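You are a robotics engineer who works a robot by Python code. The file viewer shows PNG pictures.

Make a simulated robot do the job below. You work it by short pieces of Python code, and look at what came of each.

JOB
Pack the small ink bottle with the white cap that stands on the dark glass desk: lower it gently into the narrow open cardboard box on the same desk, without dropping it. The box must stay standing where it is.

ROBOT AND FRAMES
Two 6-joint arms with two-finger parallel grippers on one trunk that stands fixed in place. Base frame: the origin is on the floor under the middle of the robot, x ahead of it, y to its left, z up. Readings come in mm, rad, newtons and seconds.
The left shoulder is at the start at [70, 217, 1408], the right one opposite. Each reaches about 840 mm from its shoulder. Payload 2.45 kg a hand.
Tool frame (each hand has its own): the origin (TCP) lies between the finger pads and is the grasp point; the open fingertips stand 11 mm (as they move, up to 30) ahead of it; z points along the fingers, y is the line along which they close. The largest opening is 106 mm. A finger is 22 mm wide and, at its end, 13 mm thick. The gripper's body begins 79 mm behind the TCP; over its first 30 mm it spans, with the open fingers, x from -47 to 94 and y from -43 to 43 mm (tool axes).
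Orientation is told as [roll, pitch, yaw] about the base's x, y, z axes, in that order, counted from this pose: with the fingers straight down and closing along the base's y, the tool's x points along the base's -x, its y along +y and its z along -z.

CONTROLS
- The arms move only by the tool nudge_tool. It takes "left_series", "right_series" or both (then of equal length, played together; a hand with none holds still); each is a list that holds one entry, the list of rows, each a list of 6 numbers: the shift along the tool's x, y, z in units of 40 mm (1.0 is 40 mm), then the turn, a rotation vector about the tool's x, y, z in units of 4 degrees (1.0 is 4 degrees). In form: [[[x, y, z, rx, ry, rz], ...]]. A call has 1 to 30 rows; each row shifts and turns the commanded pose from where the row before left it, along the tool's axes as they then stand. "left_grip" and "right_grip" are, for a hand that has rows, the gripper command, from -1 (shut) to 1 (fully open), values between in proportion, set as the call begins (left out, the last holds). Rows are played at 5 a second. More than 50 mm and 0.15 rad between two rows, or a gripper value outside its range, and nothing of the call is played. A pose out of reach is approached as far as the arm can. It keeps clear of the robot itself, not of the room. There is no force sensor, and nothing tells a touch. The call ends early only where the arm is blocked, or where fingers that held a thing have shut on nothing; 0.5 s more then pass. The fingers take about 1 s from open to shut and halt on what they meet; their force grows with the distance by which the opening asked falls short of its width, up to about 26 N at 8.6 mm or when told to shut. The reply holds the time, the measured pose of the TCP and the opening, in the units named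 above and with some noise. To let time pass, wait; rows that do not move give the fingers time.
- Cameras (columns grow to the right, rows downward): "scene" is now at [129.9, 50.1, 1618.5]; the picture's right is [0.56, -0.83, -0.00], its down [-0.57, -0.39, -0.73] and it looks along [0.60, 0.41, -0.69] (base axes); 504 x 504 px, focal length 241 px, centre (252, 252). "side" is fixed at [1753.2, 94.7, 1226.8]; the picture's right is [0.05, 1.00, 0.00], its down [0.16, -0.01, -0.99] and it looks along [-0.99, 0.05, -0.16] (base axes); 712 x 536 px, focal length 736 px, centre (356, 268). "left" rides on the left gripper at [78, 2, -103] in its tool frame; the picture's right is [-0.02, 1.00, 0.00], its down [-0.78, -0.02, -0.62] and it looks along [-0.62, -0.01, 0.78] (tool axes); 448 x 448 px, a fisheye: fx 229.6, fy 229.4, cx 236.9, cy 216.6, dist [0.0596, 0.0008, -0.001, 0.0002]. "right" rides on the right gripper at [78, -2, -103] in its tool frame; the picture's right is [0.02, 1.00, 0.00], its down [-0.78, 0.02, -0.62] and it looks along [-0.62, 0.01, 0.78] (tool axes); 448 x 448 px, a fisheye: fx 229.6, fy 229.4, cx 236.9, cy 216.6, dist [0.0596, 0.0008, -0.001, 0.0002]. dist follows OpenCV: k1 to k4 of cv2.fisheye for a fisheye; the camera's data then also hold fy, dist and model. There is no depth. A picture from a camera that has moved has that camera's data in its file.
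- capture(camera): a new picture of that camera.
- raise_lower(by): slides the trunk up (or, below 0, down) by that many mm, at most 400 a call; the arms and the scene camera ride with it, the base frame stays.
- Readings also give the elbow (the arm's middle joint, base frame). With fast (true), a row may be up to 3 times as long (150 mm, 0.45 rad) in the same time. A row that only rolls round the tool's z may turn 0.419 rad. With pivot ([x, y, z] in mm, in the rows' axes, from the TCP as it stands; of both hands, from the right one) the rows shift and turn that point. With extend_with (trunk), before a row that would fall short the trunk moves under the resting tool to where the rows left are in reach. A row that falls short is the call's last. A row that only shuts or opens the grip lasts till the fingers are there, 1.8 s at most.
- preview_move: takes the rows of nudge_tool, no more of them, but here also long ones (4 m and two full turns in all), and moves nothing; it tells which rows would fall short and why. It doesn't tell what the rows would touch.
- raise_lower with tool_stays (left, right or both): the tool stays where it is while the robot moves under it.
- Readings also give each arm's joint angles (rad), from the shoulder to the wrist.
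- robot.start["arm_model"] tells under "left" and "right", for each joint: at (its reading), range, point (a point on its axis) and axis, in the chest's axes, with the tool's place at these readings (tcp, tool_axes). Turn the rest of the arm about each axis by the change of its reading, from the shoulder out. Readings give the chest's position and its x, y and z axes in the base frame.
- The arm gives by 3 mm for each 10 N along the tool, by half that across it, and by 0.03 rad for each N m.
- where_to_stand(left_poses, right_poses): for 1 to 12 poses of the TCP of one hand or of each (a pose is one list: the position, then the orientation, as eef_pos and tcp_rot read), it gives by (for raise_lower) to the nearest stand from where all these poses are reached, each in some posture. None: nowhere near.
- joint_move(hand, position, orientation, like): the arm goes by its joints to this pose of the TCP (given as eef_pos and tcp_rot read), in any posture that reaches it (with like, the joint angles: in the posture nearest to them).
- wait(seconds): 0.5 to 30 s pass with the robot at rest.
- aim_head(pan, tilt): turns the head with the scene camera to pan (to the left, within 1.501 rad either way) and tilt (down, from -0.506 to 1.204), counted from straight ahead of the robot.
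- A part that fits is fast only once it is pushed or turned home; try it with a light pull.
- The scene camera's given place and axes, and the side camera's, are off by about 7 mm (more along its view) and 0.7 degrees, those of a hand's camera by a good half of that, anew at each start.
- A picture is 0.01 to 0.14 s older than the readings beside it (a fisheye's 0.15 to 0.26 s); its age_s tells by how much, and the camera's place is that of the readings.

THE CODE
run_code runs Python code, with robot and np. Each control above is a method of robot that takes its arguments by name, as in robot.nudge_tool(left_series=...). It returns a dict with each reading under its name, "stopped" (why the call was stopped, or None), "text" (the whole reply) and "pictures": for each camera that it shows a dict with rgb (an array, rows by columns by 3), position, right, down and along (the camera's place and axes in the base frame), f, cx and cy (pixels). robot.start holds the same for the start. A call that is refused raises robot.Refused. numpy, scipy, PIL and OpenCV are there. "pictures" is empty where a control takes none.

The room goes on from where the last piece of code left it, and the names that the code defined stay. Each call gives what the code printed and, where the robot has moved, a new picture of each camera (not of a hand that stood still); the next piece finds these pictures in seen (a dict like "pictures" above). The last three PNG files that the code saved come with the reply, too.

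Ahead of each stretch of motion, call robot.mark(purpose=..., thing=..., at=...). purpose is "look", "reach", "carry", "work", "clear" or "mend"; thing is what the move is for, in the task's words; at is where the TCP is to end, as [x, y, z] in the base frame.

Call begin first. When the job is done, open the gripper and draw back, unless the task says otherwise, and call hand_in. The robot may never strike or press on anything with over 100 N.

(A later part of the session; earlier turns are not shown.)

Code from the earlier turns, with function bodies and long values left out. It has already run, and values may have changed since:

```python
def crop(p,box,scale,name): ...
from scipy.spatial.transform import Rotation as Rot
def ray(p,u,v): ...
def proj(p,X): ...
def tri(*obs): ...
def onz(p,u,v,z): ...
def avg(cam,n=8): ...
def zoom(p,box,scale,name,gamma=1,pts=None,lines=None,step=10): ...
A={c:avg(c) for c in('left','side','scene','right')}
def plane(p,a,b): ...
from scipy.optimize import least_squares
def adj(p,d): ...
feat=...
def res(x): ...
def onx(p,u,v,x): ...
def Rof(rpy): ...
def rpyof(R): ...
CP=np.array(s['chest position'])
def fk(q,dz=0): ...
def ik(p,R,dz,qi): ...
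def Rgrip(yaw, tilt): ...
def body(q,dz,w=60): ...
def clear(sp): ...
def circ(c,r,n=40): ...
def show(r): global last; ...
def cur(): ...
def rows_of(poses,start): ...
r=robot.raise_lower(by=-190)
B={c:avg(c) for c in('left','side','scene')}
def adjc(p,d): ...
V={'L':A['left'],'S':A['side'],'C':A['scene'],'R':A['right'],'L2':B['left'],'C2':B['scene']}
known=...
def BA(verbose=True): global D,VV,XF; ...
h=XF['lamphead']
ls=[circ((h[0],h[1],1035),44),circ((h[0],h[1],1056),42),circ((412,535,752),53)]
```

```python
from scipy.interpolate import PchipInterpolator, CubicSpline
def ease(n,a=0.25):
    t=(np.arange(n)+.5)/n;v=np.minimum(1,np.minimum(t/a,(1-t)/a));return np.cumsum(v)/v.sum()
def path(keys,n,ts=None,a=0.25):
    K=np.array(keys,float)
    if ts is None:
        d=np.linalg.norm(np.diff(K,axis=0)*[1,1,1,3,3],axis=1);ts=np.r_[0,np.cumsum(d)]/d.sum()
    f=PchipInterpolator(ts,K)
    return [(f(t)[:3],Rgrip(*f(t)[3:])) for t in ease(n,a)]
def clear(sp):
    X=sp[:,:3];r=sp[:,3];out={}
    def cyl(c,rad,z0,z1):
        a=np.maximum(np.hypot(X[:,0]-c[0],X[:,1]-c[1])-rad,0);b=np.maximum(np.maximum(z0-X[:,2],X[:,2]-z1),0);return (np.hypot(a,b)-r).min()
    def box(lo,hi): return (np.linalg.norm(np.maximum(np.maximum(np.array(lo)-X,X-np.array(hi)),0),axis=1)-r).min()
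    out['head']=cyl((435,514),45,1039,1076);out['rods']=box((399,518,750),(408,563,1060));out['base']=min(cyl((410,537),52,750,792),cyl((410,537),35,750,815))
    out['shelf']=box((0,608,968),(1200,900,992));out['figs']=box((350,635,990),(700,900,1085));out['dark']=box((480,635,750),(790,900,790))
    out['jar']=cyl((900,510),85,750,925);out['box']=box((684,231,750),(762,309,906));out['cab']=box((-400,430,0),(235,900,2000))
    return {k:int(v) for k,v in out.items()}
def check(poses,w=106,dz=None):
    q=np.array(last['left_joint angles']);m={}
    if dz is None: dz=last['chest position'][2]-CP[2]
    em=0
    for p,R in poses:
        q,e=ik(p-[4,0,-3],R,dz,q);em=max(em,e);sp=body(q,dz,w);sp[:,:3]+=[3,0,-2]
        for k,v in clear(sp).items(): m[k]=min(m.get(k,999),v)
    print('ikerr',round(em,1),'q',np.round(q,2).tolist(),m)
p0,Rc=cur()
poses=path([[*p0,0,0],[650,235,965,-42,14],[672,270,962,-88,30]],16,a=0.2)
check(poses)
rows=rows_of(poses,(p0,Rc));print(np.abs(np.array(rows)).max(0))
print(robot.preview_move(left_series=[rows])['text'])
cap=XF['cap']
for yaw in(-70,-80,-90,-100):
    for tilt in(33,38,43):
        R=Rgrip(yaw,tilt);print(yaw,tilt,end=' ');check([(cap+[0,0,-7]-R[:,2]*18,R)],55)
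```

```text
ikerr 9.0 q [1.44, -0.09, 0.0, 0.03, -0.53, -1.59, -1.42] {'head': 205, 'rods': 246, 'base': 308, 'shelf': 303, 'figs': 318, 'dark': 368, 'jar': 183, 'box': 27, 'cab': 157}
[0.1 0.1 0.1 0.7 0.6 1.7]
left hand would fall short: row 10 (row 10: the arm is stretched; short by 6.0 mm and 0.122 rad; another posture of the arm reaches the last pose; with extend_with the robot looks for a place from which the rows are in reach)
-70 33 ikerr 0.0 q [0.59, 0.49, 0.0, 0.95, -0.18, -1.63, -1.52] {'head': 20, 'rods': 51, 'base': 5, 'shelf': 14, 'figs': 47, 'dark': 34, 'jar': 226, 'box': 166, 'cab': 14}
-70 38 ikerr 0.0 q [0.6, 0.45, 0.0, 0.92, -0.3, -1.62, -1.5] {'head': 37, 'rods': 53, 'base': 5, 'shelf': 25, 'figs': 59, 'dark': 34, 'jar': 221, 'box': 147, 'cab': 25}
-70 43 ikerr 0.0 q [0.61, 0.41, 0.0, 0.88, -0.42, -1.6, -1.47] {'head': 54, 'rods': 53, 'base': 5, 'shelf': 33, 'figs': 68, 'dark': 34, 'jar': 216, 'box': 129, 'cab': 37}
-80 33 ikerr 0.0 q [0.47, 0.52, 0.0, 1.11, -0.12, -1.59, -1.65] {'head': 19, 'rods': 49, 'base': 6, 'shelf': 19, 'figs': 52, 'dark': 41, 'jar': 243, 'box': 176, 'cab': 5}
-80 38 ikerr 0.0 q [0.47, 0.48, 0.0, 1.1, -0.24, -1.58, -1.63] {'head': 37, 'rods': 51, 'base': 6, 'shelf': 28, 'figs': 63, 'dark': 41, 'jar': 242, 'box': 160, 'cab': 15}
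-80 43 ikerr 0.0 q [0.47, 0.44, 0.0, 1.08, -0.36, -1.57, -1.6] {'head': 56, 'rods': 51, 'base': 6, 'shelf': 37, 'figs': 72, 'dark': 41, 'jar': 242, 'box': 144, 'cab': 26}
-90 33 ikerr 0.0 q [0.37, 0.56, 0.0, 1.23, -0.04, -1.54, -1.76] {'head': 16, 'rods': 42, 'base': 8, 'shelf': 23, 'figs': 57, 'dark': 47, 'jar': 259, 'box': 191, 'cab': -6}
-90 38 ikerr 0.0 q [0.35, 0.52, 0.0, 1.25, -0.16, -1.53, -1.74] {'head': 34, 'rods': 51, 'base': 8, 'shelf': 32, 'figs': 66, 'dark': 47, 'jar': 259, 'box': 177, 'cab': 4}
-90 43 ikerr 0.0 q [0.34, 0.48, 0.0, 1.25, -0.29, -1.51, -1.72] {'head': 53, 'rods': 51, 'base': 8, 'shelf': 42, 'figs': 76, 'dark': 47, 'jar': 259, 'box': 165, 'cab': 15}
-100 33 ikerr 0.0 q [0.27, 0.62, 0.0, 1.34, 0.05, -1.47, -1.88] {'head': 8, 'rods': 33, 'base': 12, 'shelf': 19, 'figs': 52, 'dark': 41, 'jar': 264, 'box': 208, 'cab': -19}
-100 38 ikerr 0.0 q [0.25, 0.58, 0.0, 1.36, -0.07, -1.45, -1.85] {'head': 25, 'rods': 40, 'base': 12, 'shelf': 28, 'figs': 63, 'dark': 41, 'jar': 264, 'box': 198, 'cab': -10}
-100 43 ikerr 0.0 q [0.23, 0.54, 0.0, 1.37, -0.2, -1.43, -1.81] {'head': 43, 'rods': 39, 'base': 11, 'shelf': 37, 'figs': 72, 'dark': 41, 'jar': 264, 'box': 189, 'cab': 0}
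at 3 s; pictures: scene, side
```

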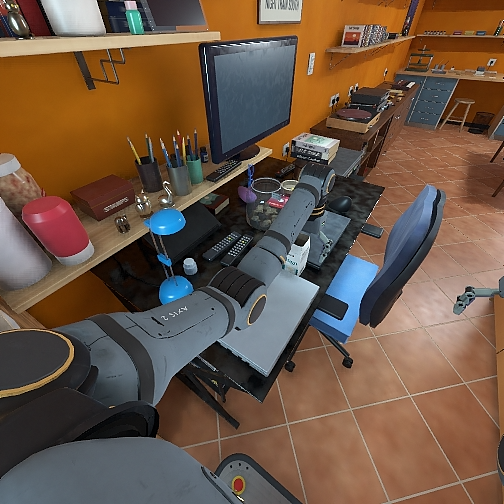

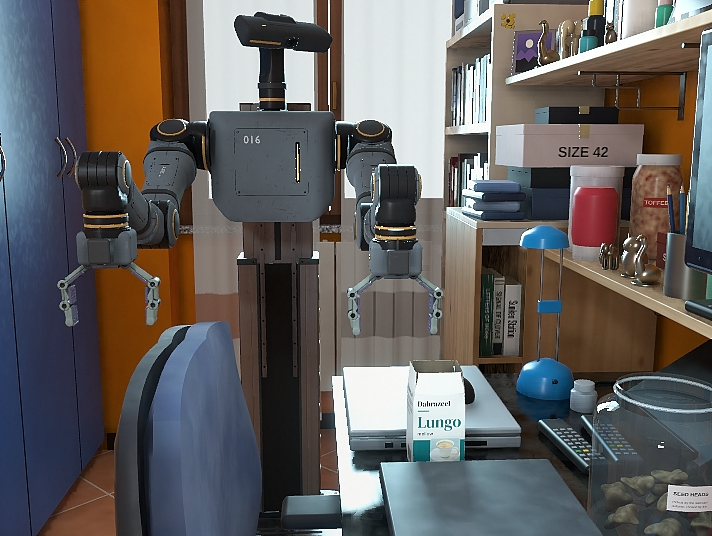

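```python
def Rlean(yaw,lean,az):
    # fingers lean by 'lean' toward azimuth az (the wrist lies the opposite way)
    a=np.radians(az);ax=np.array([np.sin(a),-np.cos(a),0])
    return Rot.from_rotvec(ax*np.radians(lean)).as_matrix()@Rgrip(yaw,0)
print(Rlean(0,10,0)[:,2]*100)
for lean in(0,5,8,10,12,15,20):
    R=Rlean(0,lean,0);p=np.array([724,270,893.])-R[:,2]*18
    r=robot.where_to_stand(left_poses=[[*map(float,p),*map(float,rpyof(R))]])
    print(lean,p,r['text'])
    print('   ',robot.preview_move(left_series=[rows_of([(p,R)],cur())])['text'])
S=VV['S']
print('cab',onz(S,523,372,752),onz(S,652,371,752))
for x in(150,200,250,300): print(x,onx(S,477,222,x),onx(S,462,200,x),onx(S,496,130,x))
print('desk end',onz(VV['C'],260,421,752),onz(VV['C2'],266,402,752),onz(VV['C2'],100,277,752))
zoom(VV['C2'],(0,220,160,380),6,'a.png',0.7)
zoom(VV['S'],(430,100,600,380),4,'b.png',0.8)
```

```text
[ 17.4   0.  -98.5]
0 [724. 270. 911.] by: None
    left hand would fall short: row 1 (row 1: the arm is stretched; short by 45.0 mm and 0.0 rad; no clear posture reaches the last pose from here; it does with the tool turned by [0.0, -0.524, 0.0] rad about the base axes; with extend_with the robot looks for a place from which the rows are in reach)
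5 [722.4 270.  910.9] by: None
    left hand would fall short: row 1 (row 1: the arm is stretched; short by 27.0 mm and 0.017 rad; no clear posture reaches the last pose from here; it does with the tool turned by [0.367, -0.367, 0.035] rad about the base axes; with extend_with the robot looks for a place from which the rows are in reach)
8 [721.5 270.  910.8] by: None
    left hand would fall short: row 1 (row 1: the arm is stretched; short by 10.0 mm and 0.017 rad; the last pose is in reach with the trunk moved by -50.0 mm; with extend_with the robot looks for a place from which the rows are in reach)
10 [720.9 270.  910.7] by: None
    every row is in reach
12 [720.3 270.  910.6] by: None
    every row is in reach
15 [719.3 270.  910.4] by: None
    every row is in reach
20 [717.8 270.  909.9] by: -100.0
    every row is in reach
cab [291.6 528.1 752. ] [296.4 802.5 752. ]
150 [ 150.   452.  1052.3] [ 150.   417.1 1100.8] [ 150.   487.1 1252.2]
200 [ 200.   440.9 1057.7] [ 200.   407.1 1104.8] [ 200.   475.  1251.5]
250 [ 250.   429.8 1063.2] [ 250.   397.1 1108.7] [ 250.   462.8 1250.7]
300 [ 300.   418.7 1068.6] [ 300.   387.1 1112.7] [ 300.   450.6 1249.9]
desk end [295.4 127.1 752. ] [300.4 119.3 752. ] [300.1 823.4 752. ]
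at 3 s; pictures: scene, side, a.png, b.png
```

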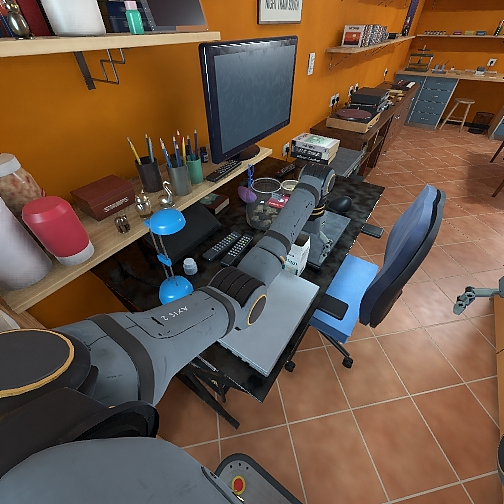

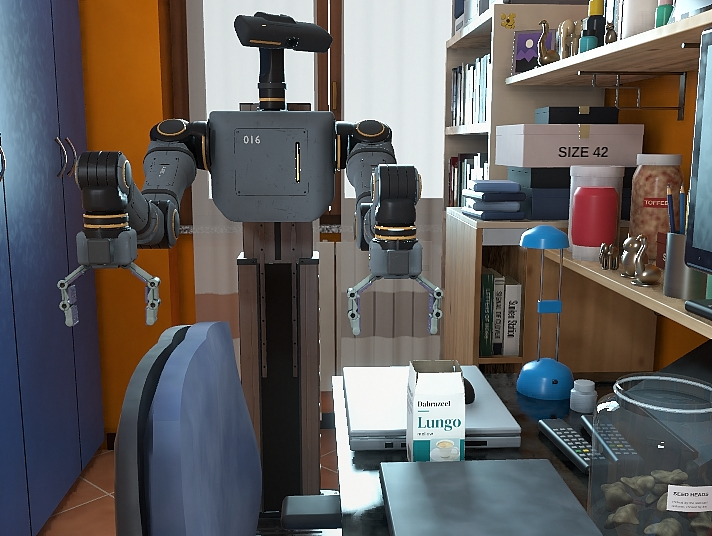

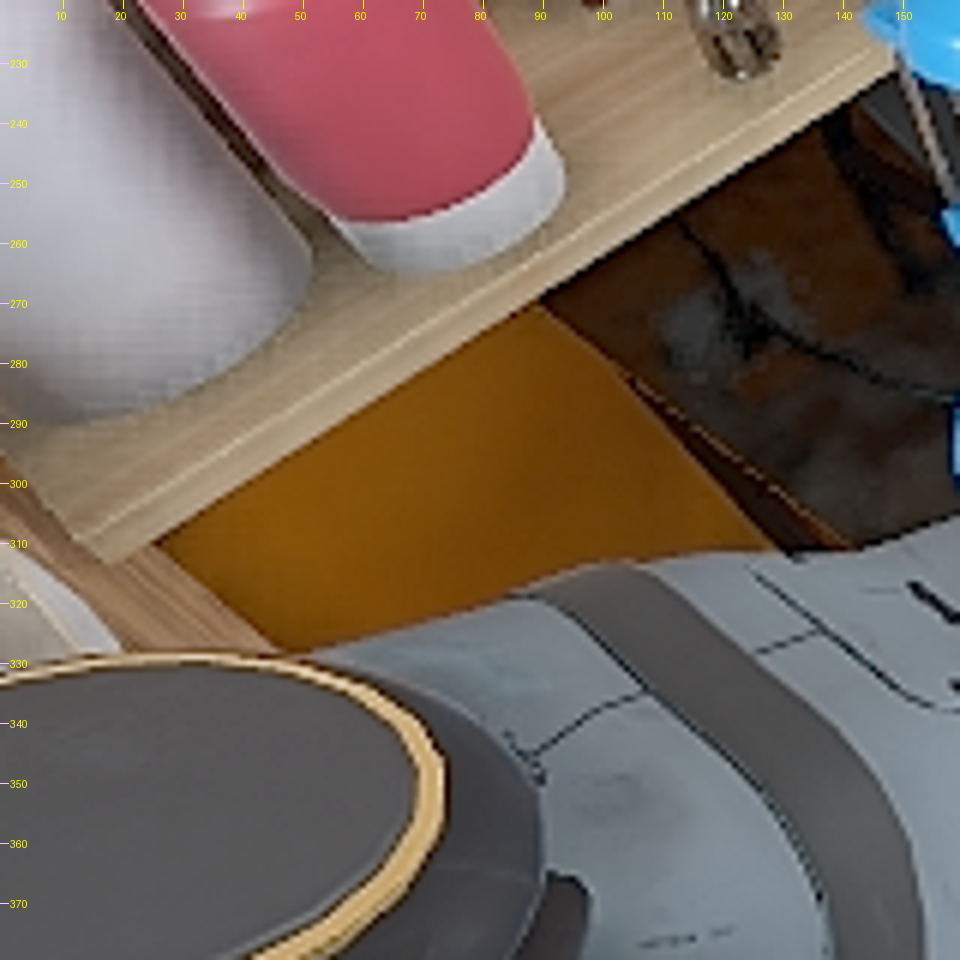

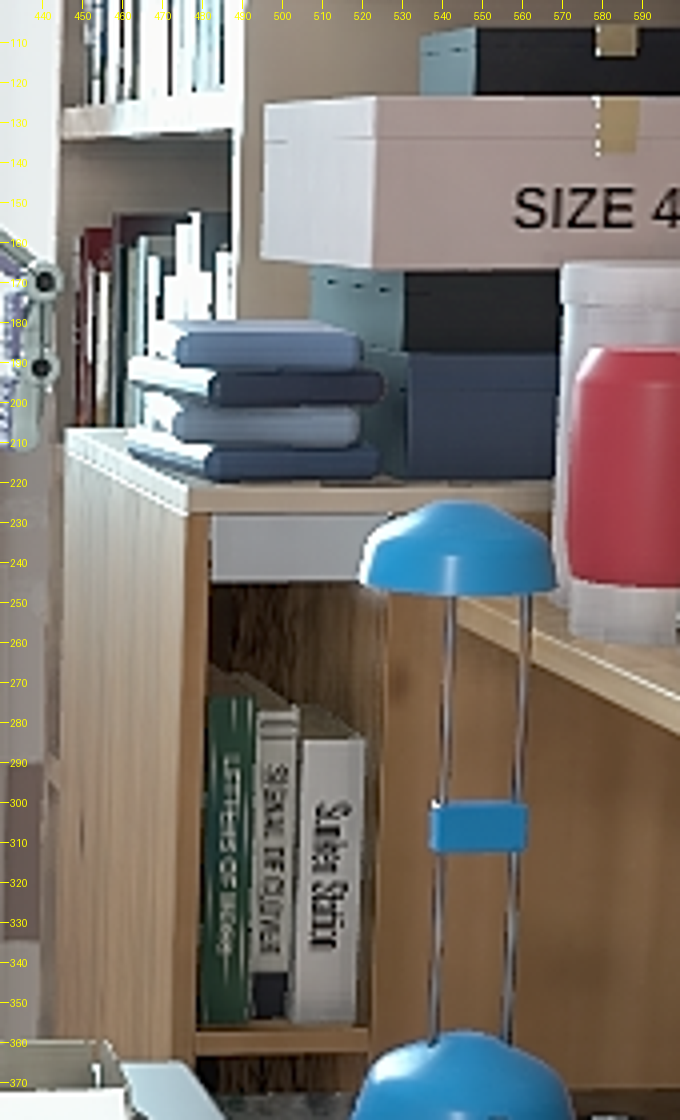

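```python
print(onz(VV['C2'],14,309,990),onz(VV['C2'],148,228,990))
_clear=clear
def clear(sp):
    o=_clear(sp);X=sp[:,:3]
    o['cab']=int((np.linalg.norm(np.maximum(np.maximum(np.array([-400,450,0])-X,X-np.array([125,900,2000])),0),axis=1)-sp[:,3]).min());return o
p0,Rc=cur()
poses=path([[*p0,0,0],[646,235,963,-50,10],[676,272,963,-96,28]],17,a=0.2)
check(poses)
rows=rows_of(poses,(p0,Rc));print(np.abs(np.array(rows)).max(0))
print(robot.preview_move(left_series=[rows])['text'])
```

```text
[ 93.4 614.3 990. ] [425.2 607.6 990. ]
ikerr 0.0 q [1.06, -0.08, 0.0, 0.78, -0.54, -1.79, -1.74] {'head': 206, 'rods': 246, 'base': 300, 'shelf': 295, 'figs': 311, 'dark': 368, 'jar': 190, 'box': 25, 'cab': 177}
[0.1 0.2 0.1 0.6 0.7 1.9]
every row is in reach
at 3 s; pictures: scene, side
```

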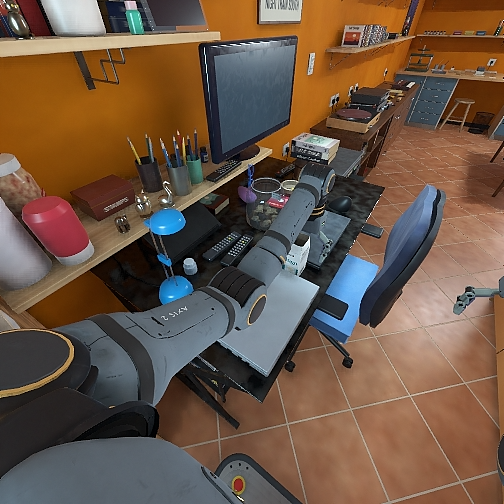

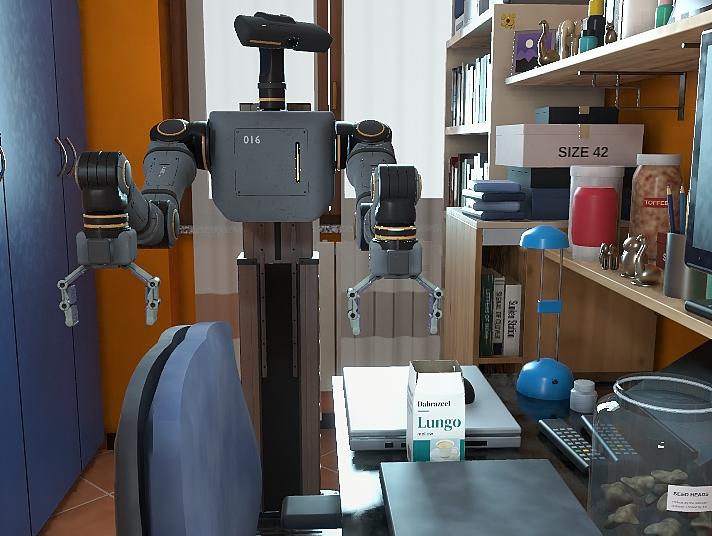

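```python
robot.mark(purpose='look',thing='narrow open cardboard box',at=[676,272,963])
r=robot.nudge_tool(left_series=[rows]);show(r);cmd=poses[-1];print(cmd[0],rpyof(cmd[1]).round(3).tolist())
E={c:avg(c) for c in('left','side','scene')}
V['L3']=E['left'];V['C3']=E['scene']
L3=adjc(E['left'],D['L'])
rim=np.array([XF[k] for k in('rim_n-','rim_n+','rim_f+','rim_f-','rim_n-')])
uv=proj(L3,rim);c=uv[:4].mean(0).astype(int);print(uv)
zoom(L3,(c[0]-65,c[1]-60,c[0]+55,c[1]+60),8,'a.png',0.8,pts=rim)
```

```text
stopped None | t 7.3 | pos [674.3, 272.5, 964.1] rot [0.005, 0.485, -1.675] w 105.9 q [1.049, -0.084, 0.0, 0.812, -0.543, -1.798, -1.747] elbow [342.8, 192.0, 1096.4] chest [4.8, -0.6, 1217.7]
[676. 272. 963.] [0.0, 0.489, -1.676]
[[260.5 231.5]
 [253.3 159.4]
 [324.  153. ]
 [329.1 222.4]
 [260.5 231.5]]
at 7 s; pictures: scene, left, side, a.png
```

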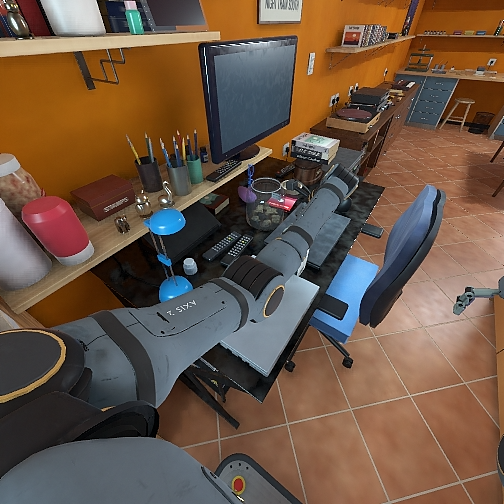

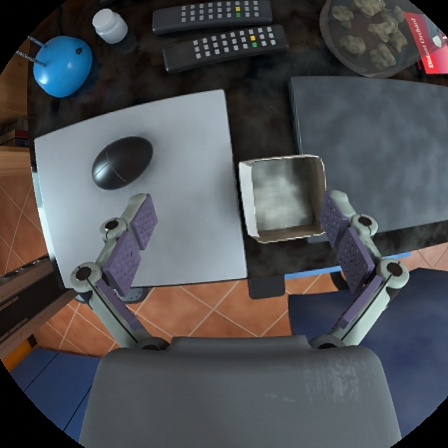

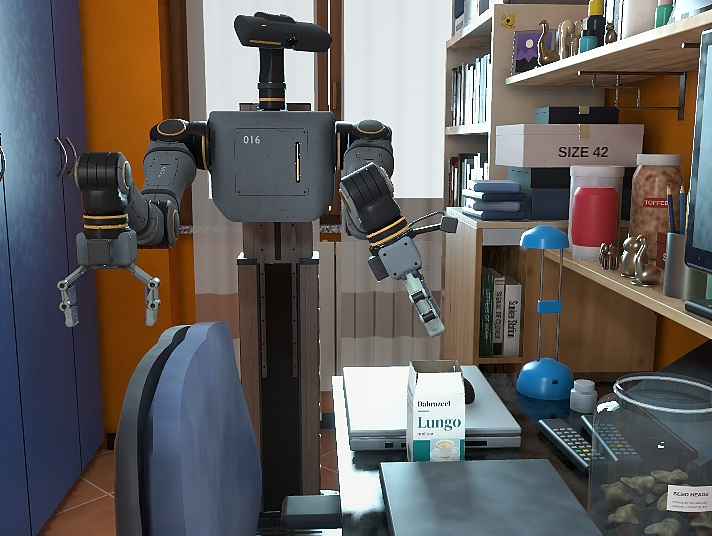

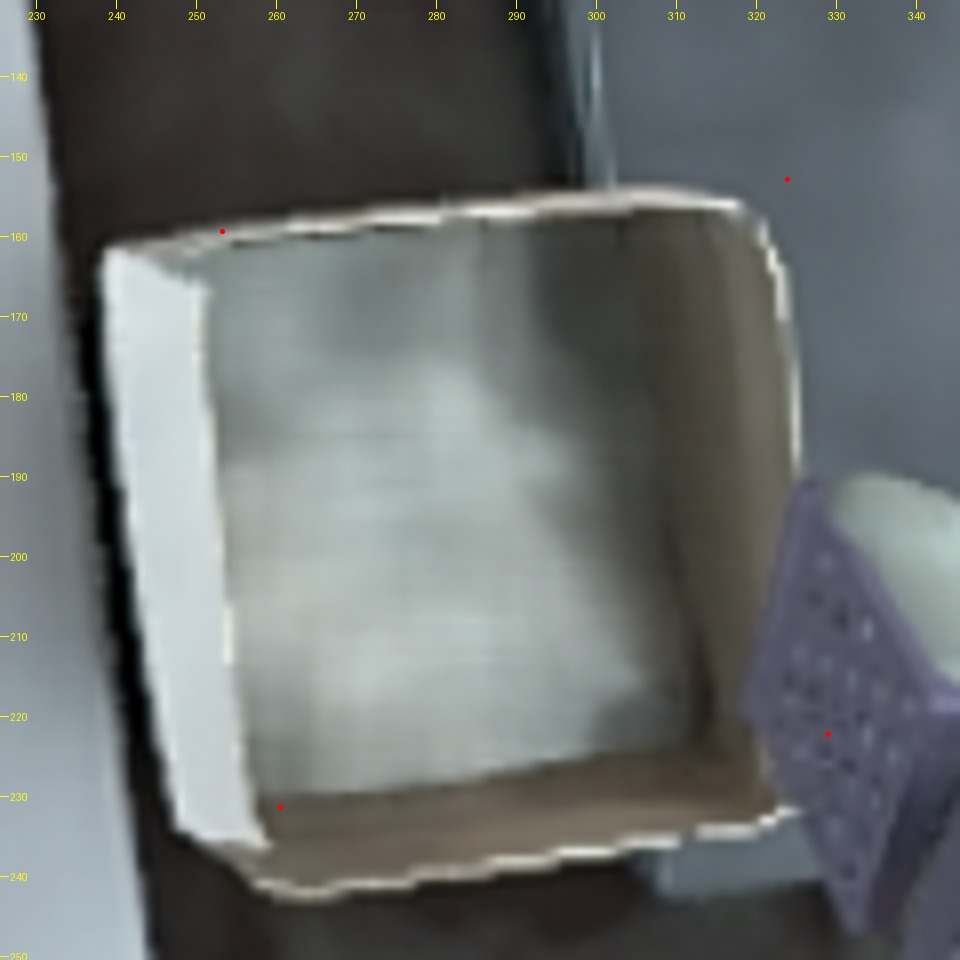

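```python
zoom(E['left'],(20,0,300,110),4,'a.png',0.7)
zoom(E['side'],(335,195,470,345),7,'b.png',0.7)
feat['rim_n-']['L3']=(258.5,236.3);feat['rim_n+']['L3']=(251,166.3);feat['rim_f+']['L3']=(320.7,159)
feat['side-_f']['L3']=(325,231.5)
feat['side+_f']={'L3':(317.8,156),'L2':(320,271),'L':(289.5,180.5)}
feat['side-_n']={'L3':(262,242.5),'L2':(260,229),'S':(409.3,360.7)}
feat['fold_n-']={'L3':(247.5,233.7),'L2':(255.5,203)}
feat['fold_n+']={'L3':(238.3,161.5),'L':(291,136.5)}
BA()
```

```text
cost 32.16717606397437
L [-1.4 -2.3 -1.2] [0.09, 0.37, 0.09]
S [0.8 0.1 2.5] [-0.32, 0.45, -0.03]
C [ 3.5 -1.1 11.9] [-0.4, 0.28, -0.19]
R [ 0.9 -0.3  0.9] [0.04, 0.03, 0.02]
rim_n- [690.5 238.8 902.7] {'L': 0.4, 'S': 0.2, 'C': 0.6, 'L2': 0.1, 'L3': 0.1}
rim_n+ [691.2 299.2 902.2] {'L': 0.2, 'S': 0.7, 'C': 0.8, 'L3': 0.3}
rim_f- [751.9 238.9 903.9] {'L': 0.1, 'S': 0.4, 'C': 0.4, 'L2': 0.1}
rim_f+ [751.5 299.2 903.8] {'L': 0.4, 'S': 0.3, 'C': 0.9, 'L2': 0.2, 'L3': 0.4}
fold_f- [753.8 231.7 871.8] {'L': 0.8, 'S': 0.7, 'L2': 0.1}
fold_f+ [756.  305.7 874.1] {'L': 1.0, 'S': 0.3, 'L2': 0.8}
lap+ [674.2 413.8 786.9] {'L': 0.2, 'S': 0.3, 'L2': 0.2}
lap- [673.3 146.4 786. ] {'L': 0.4, 'S': 1.4, 'C': 0.6, 'R': 1.4, 'L2': 1.0}
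cap [505.4 574.7 800.7] {'L': 0.1, 'S': 0.0, 'C2': 0.2}
sw [455.1 538.1 786.5] {'L': 0.1, 'S': 0.1}
yel [727.4 497.  770.1] {'L': 0.2, 'S': 0.2, 'C2': 0.2}
rem1 [596.2 467.3 766.1] {'L': 1.8, 'S': 0.7}
lamphead [ 430.6  513.1 1047.8] {'S': 0.5, 'C': 0.3, 'C2': 0.4}
swan [ 543.5  642.6 1069.8] {'S': 0.2, 'C': 0.5}
eleph [ 379.6  656.7 1006.2] {'S': 0.2, 'C': 0.3}
remc [ 738.7  626.8 1001.4] {'S': 0.1, 'C': 0.3}
side-_f [750.2 235.4 903.7] {'L': 0.2, 'R': 0.9, 'L2': 0.6, 'S': 0.3, 'L3': 0.4}
teal- [681.8 238.2 805.9] {'L': 0.3, 'L2': 0.2}
teal+ [679.9 303.7 810.4] {'L': 0.3, 'L2': 0.2}
pad1 [758.7 243.3 854.8] {'L': 0.2, 'L2': 0.1}
pad2 [754.4 263.7 842.7] {'L': 0.6, 'L2': 0.3}
clip [400.2 538.9 917.3] {'S': 0.0, 'C2': 0.0}
rod+ [401.3 557.8 808.9] {'S': 0.3, 'C2': 0.6}
rod- [401.1 521.2 809.8] {'S': 0.1, 'C2': 0.2}
darkfar [777.6 654.5 759.3] {'L': 0.8, 'C': 1.6, 'C2': 0.7}
side+_f [748.7 301.7 903.9] {'L3': 0.1, 'L2': 0.5, 'L': 0.8}
side-_n [691.6 234.1 901.7] {'L3': 2.3, 'L2': 2.1, 'S': 0.3}
fold_n- [682.  233.8 874. ] {'L3': 1.0, 'L2': 0.8}
fold_n+ [681.6 305.8 871.7] {'L3': 0.1, 'L': 0.2}
[('S', array([ 0.7, -0.2])), ('S', array([ 0. , -0.2])), ('C', array([ 0.5, -1.1])), ('C', array([-0.9, -0.8])), ('S', array([0.5, 0.4]))]
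at 7 s; pictures: a.png, b.png
```

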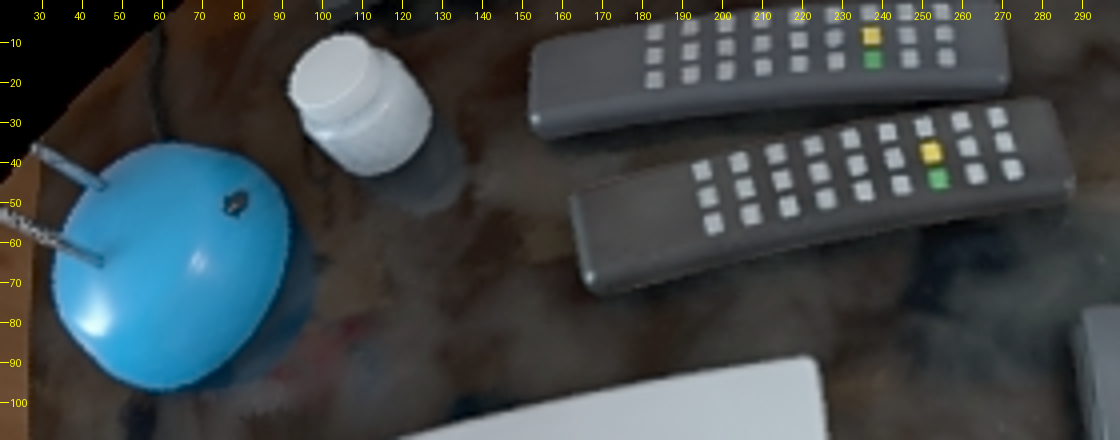

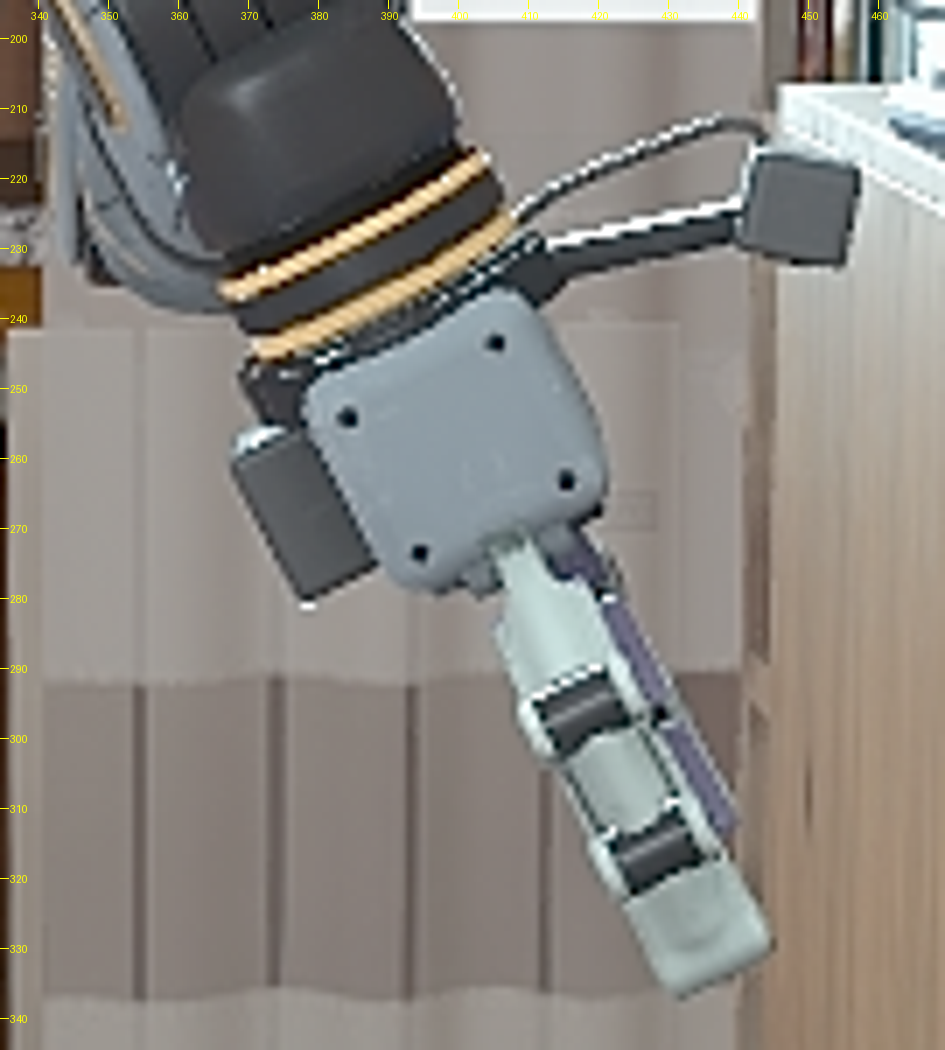

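```python
feat['cap']['L3']=(102.3,17);feat['sw']['L3']=(78.5,50.3);feat['yel']['L3']=(252.5,37.5);feat['lap+']['L3']=(223.7,88.3)
feat['rod+']['L3']=(45.3,46);feat['rod-']['L3']=(44.5,65);feat['lap-']['L3']=(247.5,277.5)
del feat['rem1'],feat['side-_n']['L2']
BA()
L3=VV['L3']
def ony(p,u,v,y):
    o,d=ray(p,u,v);return o+d*(y-o[1])/d[1]
print('cam',L3['position'])
for uv in[(260,230.5),(280,229),(300,224.5),(312,223.5)]: print('pad -y wall',ony(L3,*uv,233.5))
for uv in[(305,162),(307,180),(309,200),(312,218)]: print('pad far wall',onx(L3,*uv,754.5))
for uv in[(261,246),(270,240),(277,236),(292,234),(304,230.5)]: print('pad far wall L2',onx(VV['L2'],*uv,754.5))
for uv in[(283.5,149),(284,157),(283,166)]: print('pad +y wall L',ony(VV['L'],*uv,305))
for nm,uvs in {'-y':[(264,242.3),(290,238.2),(316,234.3)],'+y':[(255,160.3),(287,156.8),(315,156)],'near':[(251.3,168),(253.3,200),(257,234)],'far':[(322,163),(325,188)]}.items():
    print(nm,[onz(L3,*uv,903) for uv in uvs])
```

```text
cost 27.032050160202083
L [-0.8 -2.2 -0.4] [0.1, 0.26, 0.08]
S [0.3 0.6 2.4] [-0.3, 0.47, -0.02]
C [ 3.2 -1.6 12.5] [-0.42, 0.33, -0.14]
R [ 0.9 -0.3  1.1] [0.03, 0.03, 0.02]
rim_n- [690.6 238.8 902.7] {'L': 0.5, 'S': 0.1, 'C': 0.6, 'L2': 0.2, 'L3': 0.1}
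rim_n+ [691.4 299.  902.3] {'L': 0.2, 'S': 0.8, 'C': 0.8, 'L3': 0.3}
rim_f- [751.9 238.9 903.8] {'L': 0.1, 'S': 0.4, 'C': 0.4, 'L2': 0.3}
rim_f+ [751.4 299.  903.6] {'L': 0.5, 'S': 0.3, 'C': 1.0, 'L2': 0.1, 'L3': 0.4}
fold_f- [753.8 231.7 871.7] {'L': 1.0, 'S': 0.6, 'L2': 0.1}
fold_f+ [756.  305.5 873.9] {'L': 0.9, 'S': 0.3, 'L2': 0.7}
lap+ [675.1 413.1 786.8] {'L': 0.4, 'S': 0.1, 'L2': 0.4, 'L3': 0.9}
lap- [673.9 145.7 786. ] {'L': 0.7, 'S': 1.2, 'C': 0.5, 'R': 1.2, 'L2': 1.8, 'L3': 1.0}
cap [506.6 574.3 800.7] {'L': 0.2, 'S': 0.2, 'C2': 0.2, 'L3': 0.2}
sw [455.4 537.6 786.8] {'L': 0.4, 'S': 0.2, 'L3': 0.4}
yel [727.8 496.7 770.2] {'L': 0.1, 'S': 0.1, 'C2': 0.2, 'L3': 0.2}
lamphead [ 431.2  513.  1047.9] {'S': 0.5, 'C': 0.3, 'C2': 0.4}
swan [ 544.3  642.3 1069.9] {'S': 0.2, 'C': 0.4}
eleph [ 380.4  656.5 1006.4] {'S': 0.2, 'C': 0.3}
remc [ 739.3  626.4 1001.4] {'S': 0.1, 'C': 0.3}
side-_f [750.1 235.5 903.6] {'L': 0.2, 'R': 0.9, 'L2': 0.7, 'S': 0.2, 'L3': 0.3}
teal- [682.1 238.2 805.6] {'L': 0.4, 'L2': 0.2}
teal+ [680.1 303.6 810.3] {'L': 0.4, 'L2': 0.2}
pad1 [759.  243.3 854.3] {'L': 0.3, 'L2': 0.2}
pad2 [754.8 263.7 842.2] {'L': 0.7, 'L2': 0.4}
clip [400.8 538.7 917.5] {'S': 0.0, 'C2': 0.0}
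rod+ [401.5 557.9 809.6] {'S': 0.6, 'C2': 0.5, 'L3': 0.3}
rod- [402.  521.1 810. ] {'S': 0.1, 'C2': 0.2, 'L3': 0.1}
darkfar [777.9 653.6 759.1] {'L': 0.7, 'C': 1.5, 'C2': 0.6}
side+_f [748.7 301.5 903.7] {'L3': 0.1, 'L2': 0.3, 'L': 0.7}
side-_n [693.2 233.1 902.8] {'L3': 0.2, 'S': 0.5}
fold_n- [682.2 233.9 873.9] {'L3': 0.9, 'L2': 0.8}
fold_n+ [681.8 305.5 872. ] {'L3': 0.2, 'L': 0.3}
[('S', array([ 0.7, -0.2])), ('S', array([ 0.1, -0.2])), ('C', array([ 0.5, -1. ])), ('C', array([-0.9, -0.8])), ('S', array([0.5, 0.4]))]
cam [ 679.3  293.5 1093.5]
pad -y wall [695.3 233.5 863. ]
pad -y wall [715.6 233.5 867.4]
pad -y wall [738.8 233.5 859.8]
pad -y wall [751.4 233.5 862.5]
pad far wall [754.5 298.7 845.5]
pad far wall [754.5 278.8 846.2]
pad far wall [754.5 256.6 847.3]
pad far wall [754.5 237.4 853.8]
pad far wall L2 [754.5 243.  858.7]
pad far wall L2 [754.5 254.7 849. ]
pad far wall L2 [754.5 264.1 842.4]
pad far wall L2 [754.5 283.5 839.5]
pad far wall L2 [754.5 300.4 833.7]
pad +y wall L [724.6 305.  821.3]
pad +y wall L [736.8 305.  831.9]
pad +y wall L [756.7 305.  830.2]
-y [array([694.9, 232.9, 903. ]), array([718. , 233.5, 903. ]), array([741.9, 233.7, 903. ])]
+y [array([695.2, 303.2, 903. ]), array([722.1, 303.3, 903. ]), array([746.5, 301.8, 903. ])]
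near [array([691.3, 297.3, 903. ]), array([689.8, 270.7, 903. ]), array([689.6, 241.2, 903. ])]
far [array([752.2, 295.3, 903. ]), array([752.9, 273.7, 903. ])]
at 7 s; pictures: none, as the robot has not moved
```

```python
cap=XF['cap'].copy()
def body(q,dz,w=60):
    p,R,J=fk(q,dz);sp=[]
    for t in np.linspace(0,1,12): sp.append((*(J[1]+(J[3]-J[1])*t),55))
    for t in np.linspace(0,1,16): sp.append((*(J[4]+(J[5]-J[4])*t),44))
    sp.append((*J[3],60));sp.append((*J[5],50))
    for z in(-190,-160,-130): sp.append((*(p+R@[0,0,z]),38))
    for x in(-32,0,40,79):
        for y in((-28,0,28) if x<30 else (-5,5)):
            for z in(-100,-125): sp.append((*(p+R@[x,y,z]),20))
    for sg in(-1,1):
        for z in(20,0,-20,-40): sp.append((*(p+R@[0,sg*(w/2+9),z]),13))
    return np.array(sp)
def grasp_pose(yaw,lean,cap,off=3.5,depth=10.5):
    R=Rgrip(yaw,-lean);h=R[:,2]*[1,1,0];h/=np.linalg.norm(h)
    corner=cap-h*off-[0,0,depth];return corner-R@[11,0,30],R
for yaw in(80,90,100,110):
    for lean in(33,36,39):
        print(yaw,lean,end=' ');check([grasp_pose(yaw,lean,cap)],54)
pg,Rg=grasp_pose(95,36,cap);pre=pg-Rg[:,2]*50+[0,0,4];print(pg,pre)
def swing(p0,Ra,p1,Rb,roll,via,n,a=0.15):
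    # roll about the tool's z by 'roll' while the rest of the turn is spread evenly
    Rrest=Rb@Rot.from_rotvec([0,0,-roll]).as_matrix();rv=Rot.from_matrix(Rrest@Ra.T).as_rotvec()
    out=[]
    for t in ease(n,a):
        p=(1-t)**2*p0+2*t*(1-t)*np.array(via)+t*t*p1
        out.append((p,Rot.from_rotvec(rv*t).as_matrix()@Ra@Rot.from_rotvec([0,0,roll*t]).as_matrix()))
    print('rest turn',np.degrees(rv));return out
p0,Rc=cur()
poses=swing(p0,Rc,pre,Rg,-np.radians(189),[535,420,960],27)
check(poses,70)
rows=rows_of(poses,(p0,Rc));a=np.array(rows);print(np.linalg.norm(a[:,:3],axis=1).max()*40,np.radians(np.linalg.norm(a[:,3:],axis=1).max()*4))
print(robot.preview_move(left_series=[rows])['text'])
```

```text
80 33 ikerr 0.0 q [0.26, 0.64, 0.0, 1.38, 0.06, -1.51, 1.27] {'head': 0, 'rods': 34, 'base': 13, 'shelf': 59, 'figs': 94, 'dark': 44, 'jar': 265, 'box': 212, 'cab': 8}
80 36 ikerr 0.0 q [0.25, 0.61, 0.0, 1.4, -0.01, -1.5, 1.29] {'head': 11, 'rods': 38, 'base': 12, 'shelf': 66, 'figs': 101, 'dark': 45, 'jar': 265, 'box': 206, 'cab': 11}
80 39 ikerr 0.0 q [0.23, 0.59, 0.0, 1.42, -0.08, -1.49, 1.3] {'head': 22, 'rods': 38, 'base': 12, 'shelf': 73, 'figs': 108, 'dark': 45, 'jar': 265, 'box': 200, 'cab': 15}
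90 33 ikerr 124.6 q [1.06, 0.63, 0.0, 0.03, -2.86, 0.96, -2.29] {'head': -43, 'rods': -27, 'base': 62, 'shelf': -26, 'figs': 1, 'dark': -3, 'jar': 233, 'box': 242, 'cab': 95}
90 36 ikerr 132.1 q [1.06, 0.63, 0.0, 0.03, -2.86, 0.96, -2.29] {'head': -43, 'rods': -27, 'base': 62, 'shelf': -26, 'figs': 1, 'dark': -4, 'jar': 233, 'box': 242, 'cab': 95}
90 39 ikerr 139.9 q [1.06, 0.63, 0.0, 0.03, -2.86, 0.96, -2.3] {'head': -43, 'rods': -27, 'base': 62, 'shelf': -26, 'figs': 1, 'dark': -4, 'jar': 233, 'box': 242, 'cab': 95}
100 33 ikerr 129.3 q [1.05, 0.63, 0.0, 0.03, -2.86, 0.96, -2.12] {'head': -41, 'rods': -27, 'base': 55, 'shelf': -25, 'figs': 2, 'dark': -6, 'jar': 238, 'box': 236, 'cab': 95}
100 36 ikerr 223.0 q [0.7, 0.37, 0.0, 0.03, -1.8, -0.6, -3.0] {'head': 136, 'rods': 33, 'base': -20, 'shelf': 174, 'figs': 205, 'dark': 12, 'jar': 231, 'box': 201, 'cab': 125}
100 39 ikerr 220.1 q [0.69, 0.34, 0.0, 0.03, -1.78, -0.72, -3.0] {'head': 147, 'rods': 30, 'base': -18, 'shelf': 181, 'figs': 212, 'dark': 9, 'jar': 236, 'box': 192, 'cab': 132}
110 33 ikerr 228.1 q [0.74, 0.3, 0.0, 0.03, -1.54, -0.82, -3.0] {'head': 144, 'rods': 46, 'base': 0, 'shelf': 179, 'figs': 211, 'dark': 9, 'jar': 221, 'box': 161, 'cab': 141}
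110 36 ikerr 225.1 q [0.74, 0.28, 0.0, 0.03, -1.54, -0.88, -3.0] {'head': 149, 'rods': 48, 'base': 0, 'shelf': 182, 'figs': 214, 'dark': 12, 'jar': 222, 'box': 157, 'cab': 144}
110 39 ikerr 222.1 q [0.74, 0.27, 0.0, 0.03, -1.54, -0.94, -3.0] {'head': 153, 'rods': 47, 'base': 1, 'shelf': 184, 'figs': 217, 'dark': 16, 'jar': 223, 'box': 155, 'cab': 146}
[507.7 562.1 821. ] [510.2 532.8 865.4]
rest turn [8.3 4.9 3.4]
ikerr 0.0 q [0.41, 0.51, 0.0, 1.38, -0.16, -1.76, 1.42] {'head': 25, 'rods': 43, 'base': 27, 'shelf': 85, 'figs': 114, 'dark': 92, 'jar': 186, 'box': 28, 'cab': 58}
16.756409244870653 0.14418575617415416
every row is in reach
at 7 s; pictures: scene, side
```

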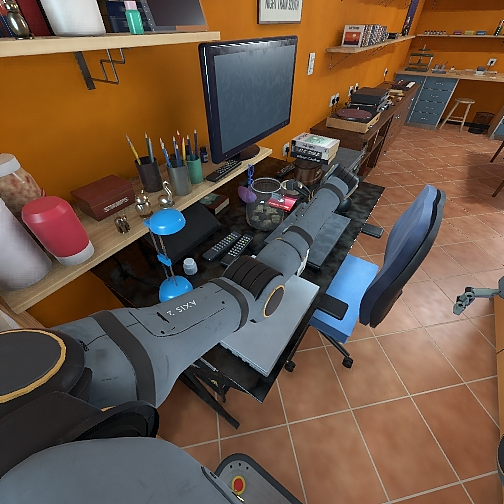

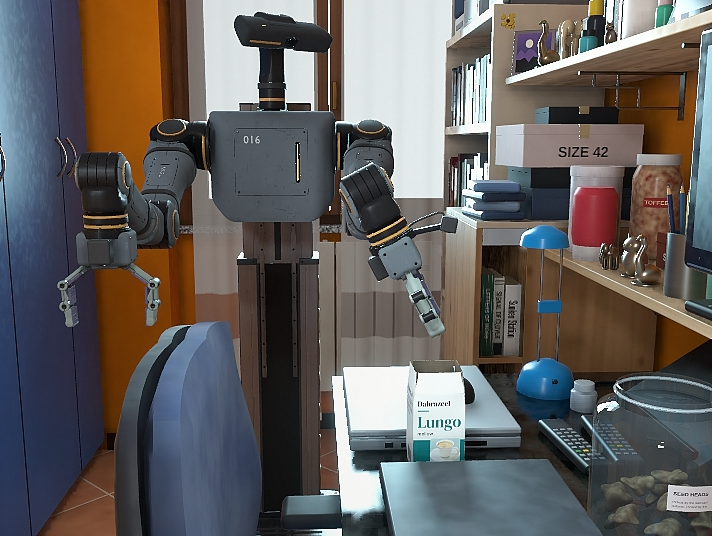

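```python
def check(poses,w=106,q=None):
    q=np.array(last['left_joint angles']) if q is None else np.array(q);m={}
    dz=last['chest position'][2]-CP[2];em=0
    for p,R in poses:
        q,e=ik(p-OFF,R,dz,q);em=max(em,e);sp=body(q,dz,w);sp[:,:3]+=OFF
        for k,v in clear(sp).items(): m[k]=min(m.get(k,999),v)
    print('ikerr',round(em,1),'q',np.round(q,2).tolist(),m)
OFF=cur()[0]-fk(np.array(last['left_joint angles']),-190)[0];print(OFF)
qs=[0.41,0.51,0,1.38,-0.16,-1.76,1.42]
for yaw in(90,100,110):
    for lean in(34,37,40):
        print(yaw,lean,end=' ');check([grasp_pose(yaw,lean,cap)],54,qs)
pg,Rg=grasp_pose(100,37,cap);pre=pg-Rg[:,2]*45+[0,-6,0];print(pg,pre)
poses=swing(p0,Rc,pre,Rg,-np.radians(193.5),[540,420,960],28)
check(poses,70)
rows=rows_of(poses,(p0,Rc));a=np.array(rows);print(np.linalg.norm(a[:,:3],axis=1).max()*40,np.radians(np.linalg.norm(a[:,3:],axis=1).max()*4))
print('lowest camera z',min((p+R@[97,0,-90])[2] for p,R in poses),pg+Rg@[97,0,-90])
print('mouse',tri((VV['L'],303,39),(VV['L3'],123,163)))
print(robot.preview_move(left_series=[rows])['text'])
```

```text
[ 3.   0.2 -4.6]
90 34 ikerr 0.0 q [0.36, 0.57, 0.0, 1.28, -0.05, -1.58, 1.38] {'head': 13, 'rods': 46, 'base': 9, 'shelf': 67, 'figs': 101, 'dark': 49, 'jar': 260, 'box': 189, 'cab': 37}
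90 37 ikerr 0.0 q [0.35, 0.54, 0.0, 1.29, -0.13, -1.57, 1.39] {'head': 25, 'rods': 49, 'base': 9, 'shelf': 74, 'figs': 108, 'dark': 50, 'jar': 260, 'box': 182, 'cab': 41}
90 40 ikerr 0.0 q [0.34, 0.51, 0.0, 1.3, -0.21, -1.56, 1.4] {'head': 37, 'rods': 49, 'base': 9, 'shelf': 81, 'figs': 115, 'dark': 51, 'jar': 260, 'box': 174, 'cab': 46}
100 34 ikerr 0.0 q [0.47, 0.52, 0.0, 1.15, -0.13, -1.63, 1.49] {'head': 18, 'rods': 50, 'base': 7, 'shelf': 62, 'figs': 97, 'dark': 43, 'jar': 246, 'box': 170, 'cab': 64}
100 37 ikerr 0.0 q [0.46, 0.49, 0.0, 1.15, -0.21, -1.63, 1.5] {'head': 29, 'rods': 50, 'base': 7, 'shelf': 69, 'figs': 104, 'dark': 44, 'jar': 245, 'box': 165, 'cab': 69}
100 40 ikerr 0.0 q [0.46, 0.47, 0.0, 1.15, -0.28, -1.62, 1.51] {'head': 41, 'rods': 50, 'base': 7, 'shelf': 76, 'figs': 111, 'dark': 44, 'jar': 245, 'box': 155, 'cab': 75}
110 34 ikerr 0.0 q [0.58, 0.49, 0.0, 1.0, -0.19, -1.67, 1.61] {'head': 19, 'rods': 51, 'base': 7, 'shelf': 57, 'figs': 92, 'dark': 37, 'jar': 228, 'box': 158, 'cab': 90}
110 37 ikerr 0.0 q [0.58, 0.46, 0.0, 0.98, -0.27, -1.67, 1.62] {'head': 31, 'rods': 52, 'base': 7, 'shelf': 63, 'figs': 98, 'dark': 38, 'jar': 225, 'box': 153, 'cab': 96}
110 40 ikerr 0.0 q [0.59, 0.43, 0.0, 0.96, -0.34, -1.66, 1.64] {'head': 42, 'rods': 52, 'base': 7, 'shelf': 70, 'figs': 105, 'dark': 39, 'jar': 222, 'box': 141, 'cab': 103}
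[508.8 561.7 820.8] [513.5 529.  856.8]
rest turn [8.9 7.8 4.7]
ikerr 0.0 q [0.47, 0.46, 0.0, 1.29, -0.24, -1.77, 1.48] {'head': 39, 'rods': 47, 'base': 21, 'shelf': 88, 'figs': 119, 'dark': 87, 'jar': 183, 'box': 27, 'cab': 78}
15.949750420934981 0.14217309354300944
lowest camera z 870.2534489605841 [531.7 432.1 834.3]
mouse (array([521.5, 334.8, 788. ]), array([0.8, 0.8]))
every row is in reach
at 7 s; pictures: scene, side
```

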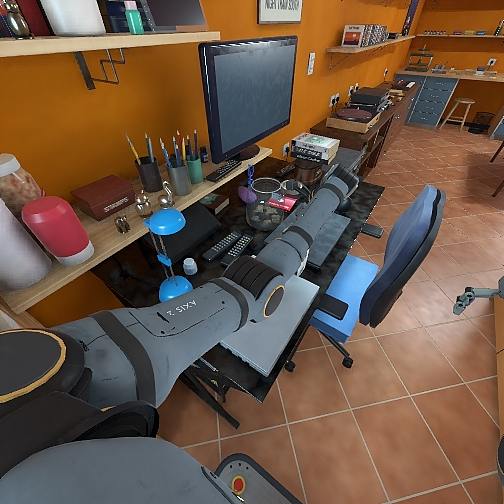

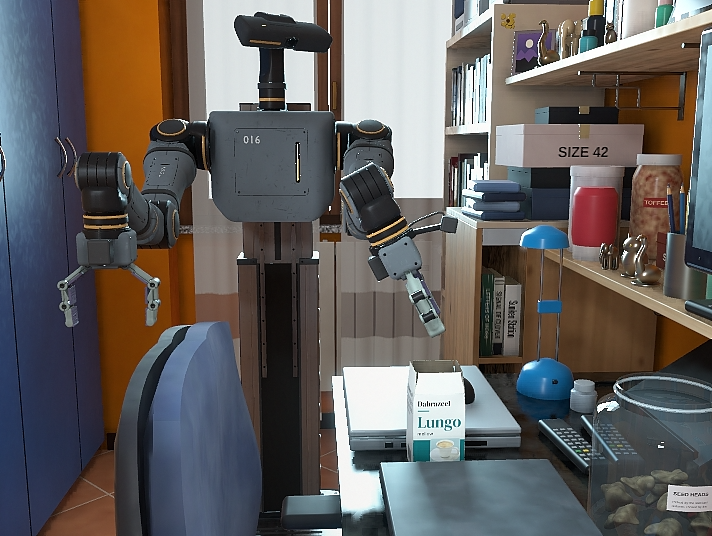

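```python
robot.mark(purpose='reach',thing='small ink bottle with the white cap',at=[float(round(v)) for v in pg])
r=robot.nudge_tool(left_series=[rows],left_grip=-0.02);show(r);cmd=poses[-1];print(cmd[0],rpyof(cmd[1]).round(3).tolist())
F={c:avg(c) for c in('left','side','scene')}
V['L4']=F['left'];V['C4']=F['scene']
def bottle(c): return [circ(c,17.75),circ(c-[0,0,14],17.75),circ(c-[0,0,20],22.5),circ(c-[0,0,49.5],22.5)]
def fingers(p,R,w,tip=29):
    return [np.array([p+R@[x,sg*w/2,z] for x,z in((11,tip-26),(11,tip),(-11,tip),(-11,tip-26))]) for sg in(-1,1)]
def around(p,X,h,sc,name,**k):
    u,v=proj(p,X)[0].astype(int);zoom(p,(u-h,v-h,u+h,v+h),sc,name,**k)
ls=bottle(cap)+fingers(*cur(),last['left_gripper_width'])
around(adjc(F['left'],D['L']),cap+[0,0,5],80,6,'a.png',gamma=.7,lines=ls)
around(adjc(F['side'],D['S']),cap+[0,-15,10],45,10,'b.png',gamma=.8,lines=ls)
```

```text
stopped None | t 13.9 | pos [513.7, 528.5, 856.6] rot [0.008, -0.651, 1.739] w 52.5 q [0.461, 0.454, 0.0, 1.299, -0.251, -1.772, 1.478] elbow [214.0, 343.7, 991.6] chest [5.2, 1.3, 1216.9]
[513.5 529.  856.8] [0.0, -0.646, 1.745]
at 14 s; pictures: scene, left, side, a.png, b.png
```

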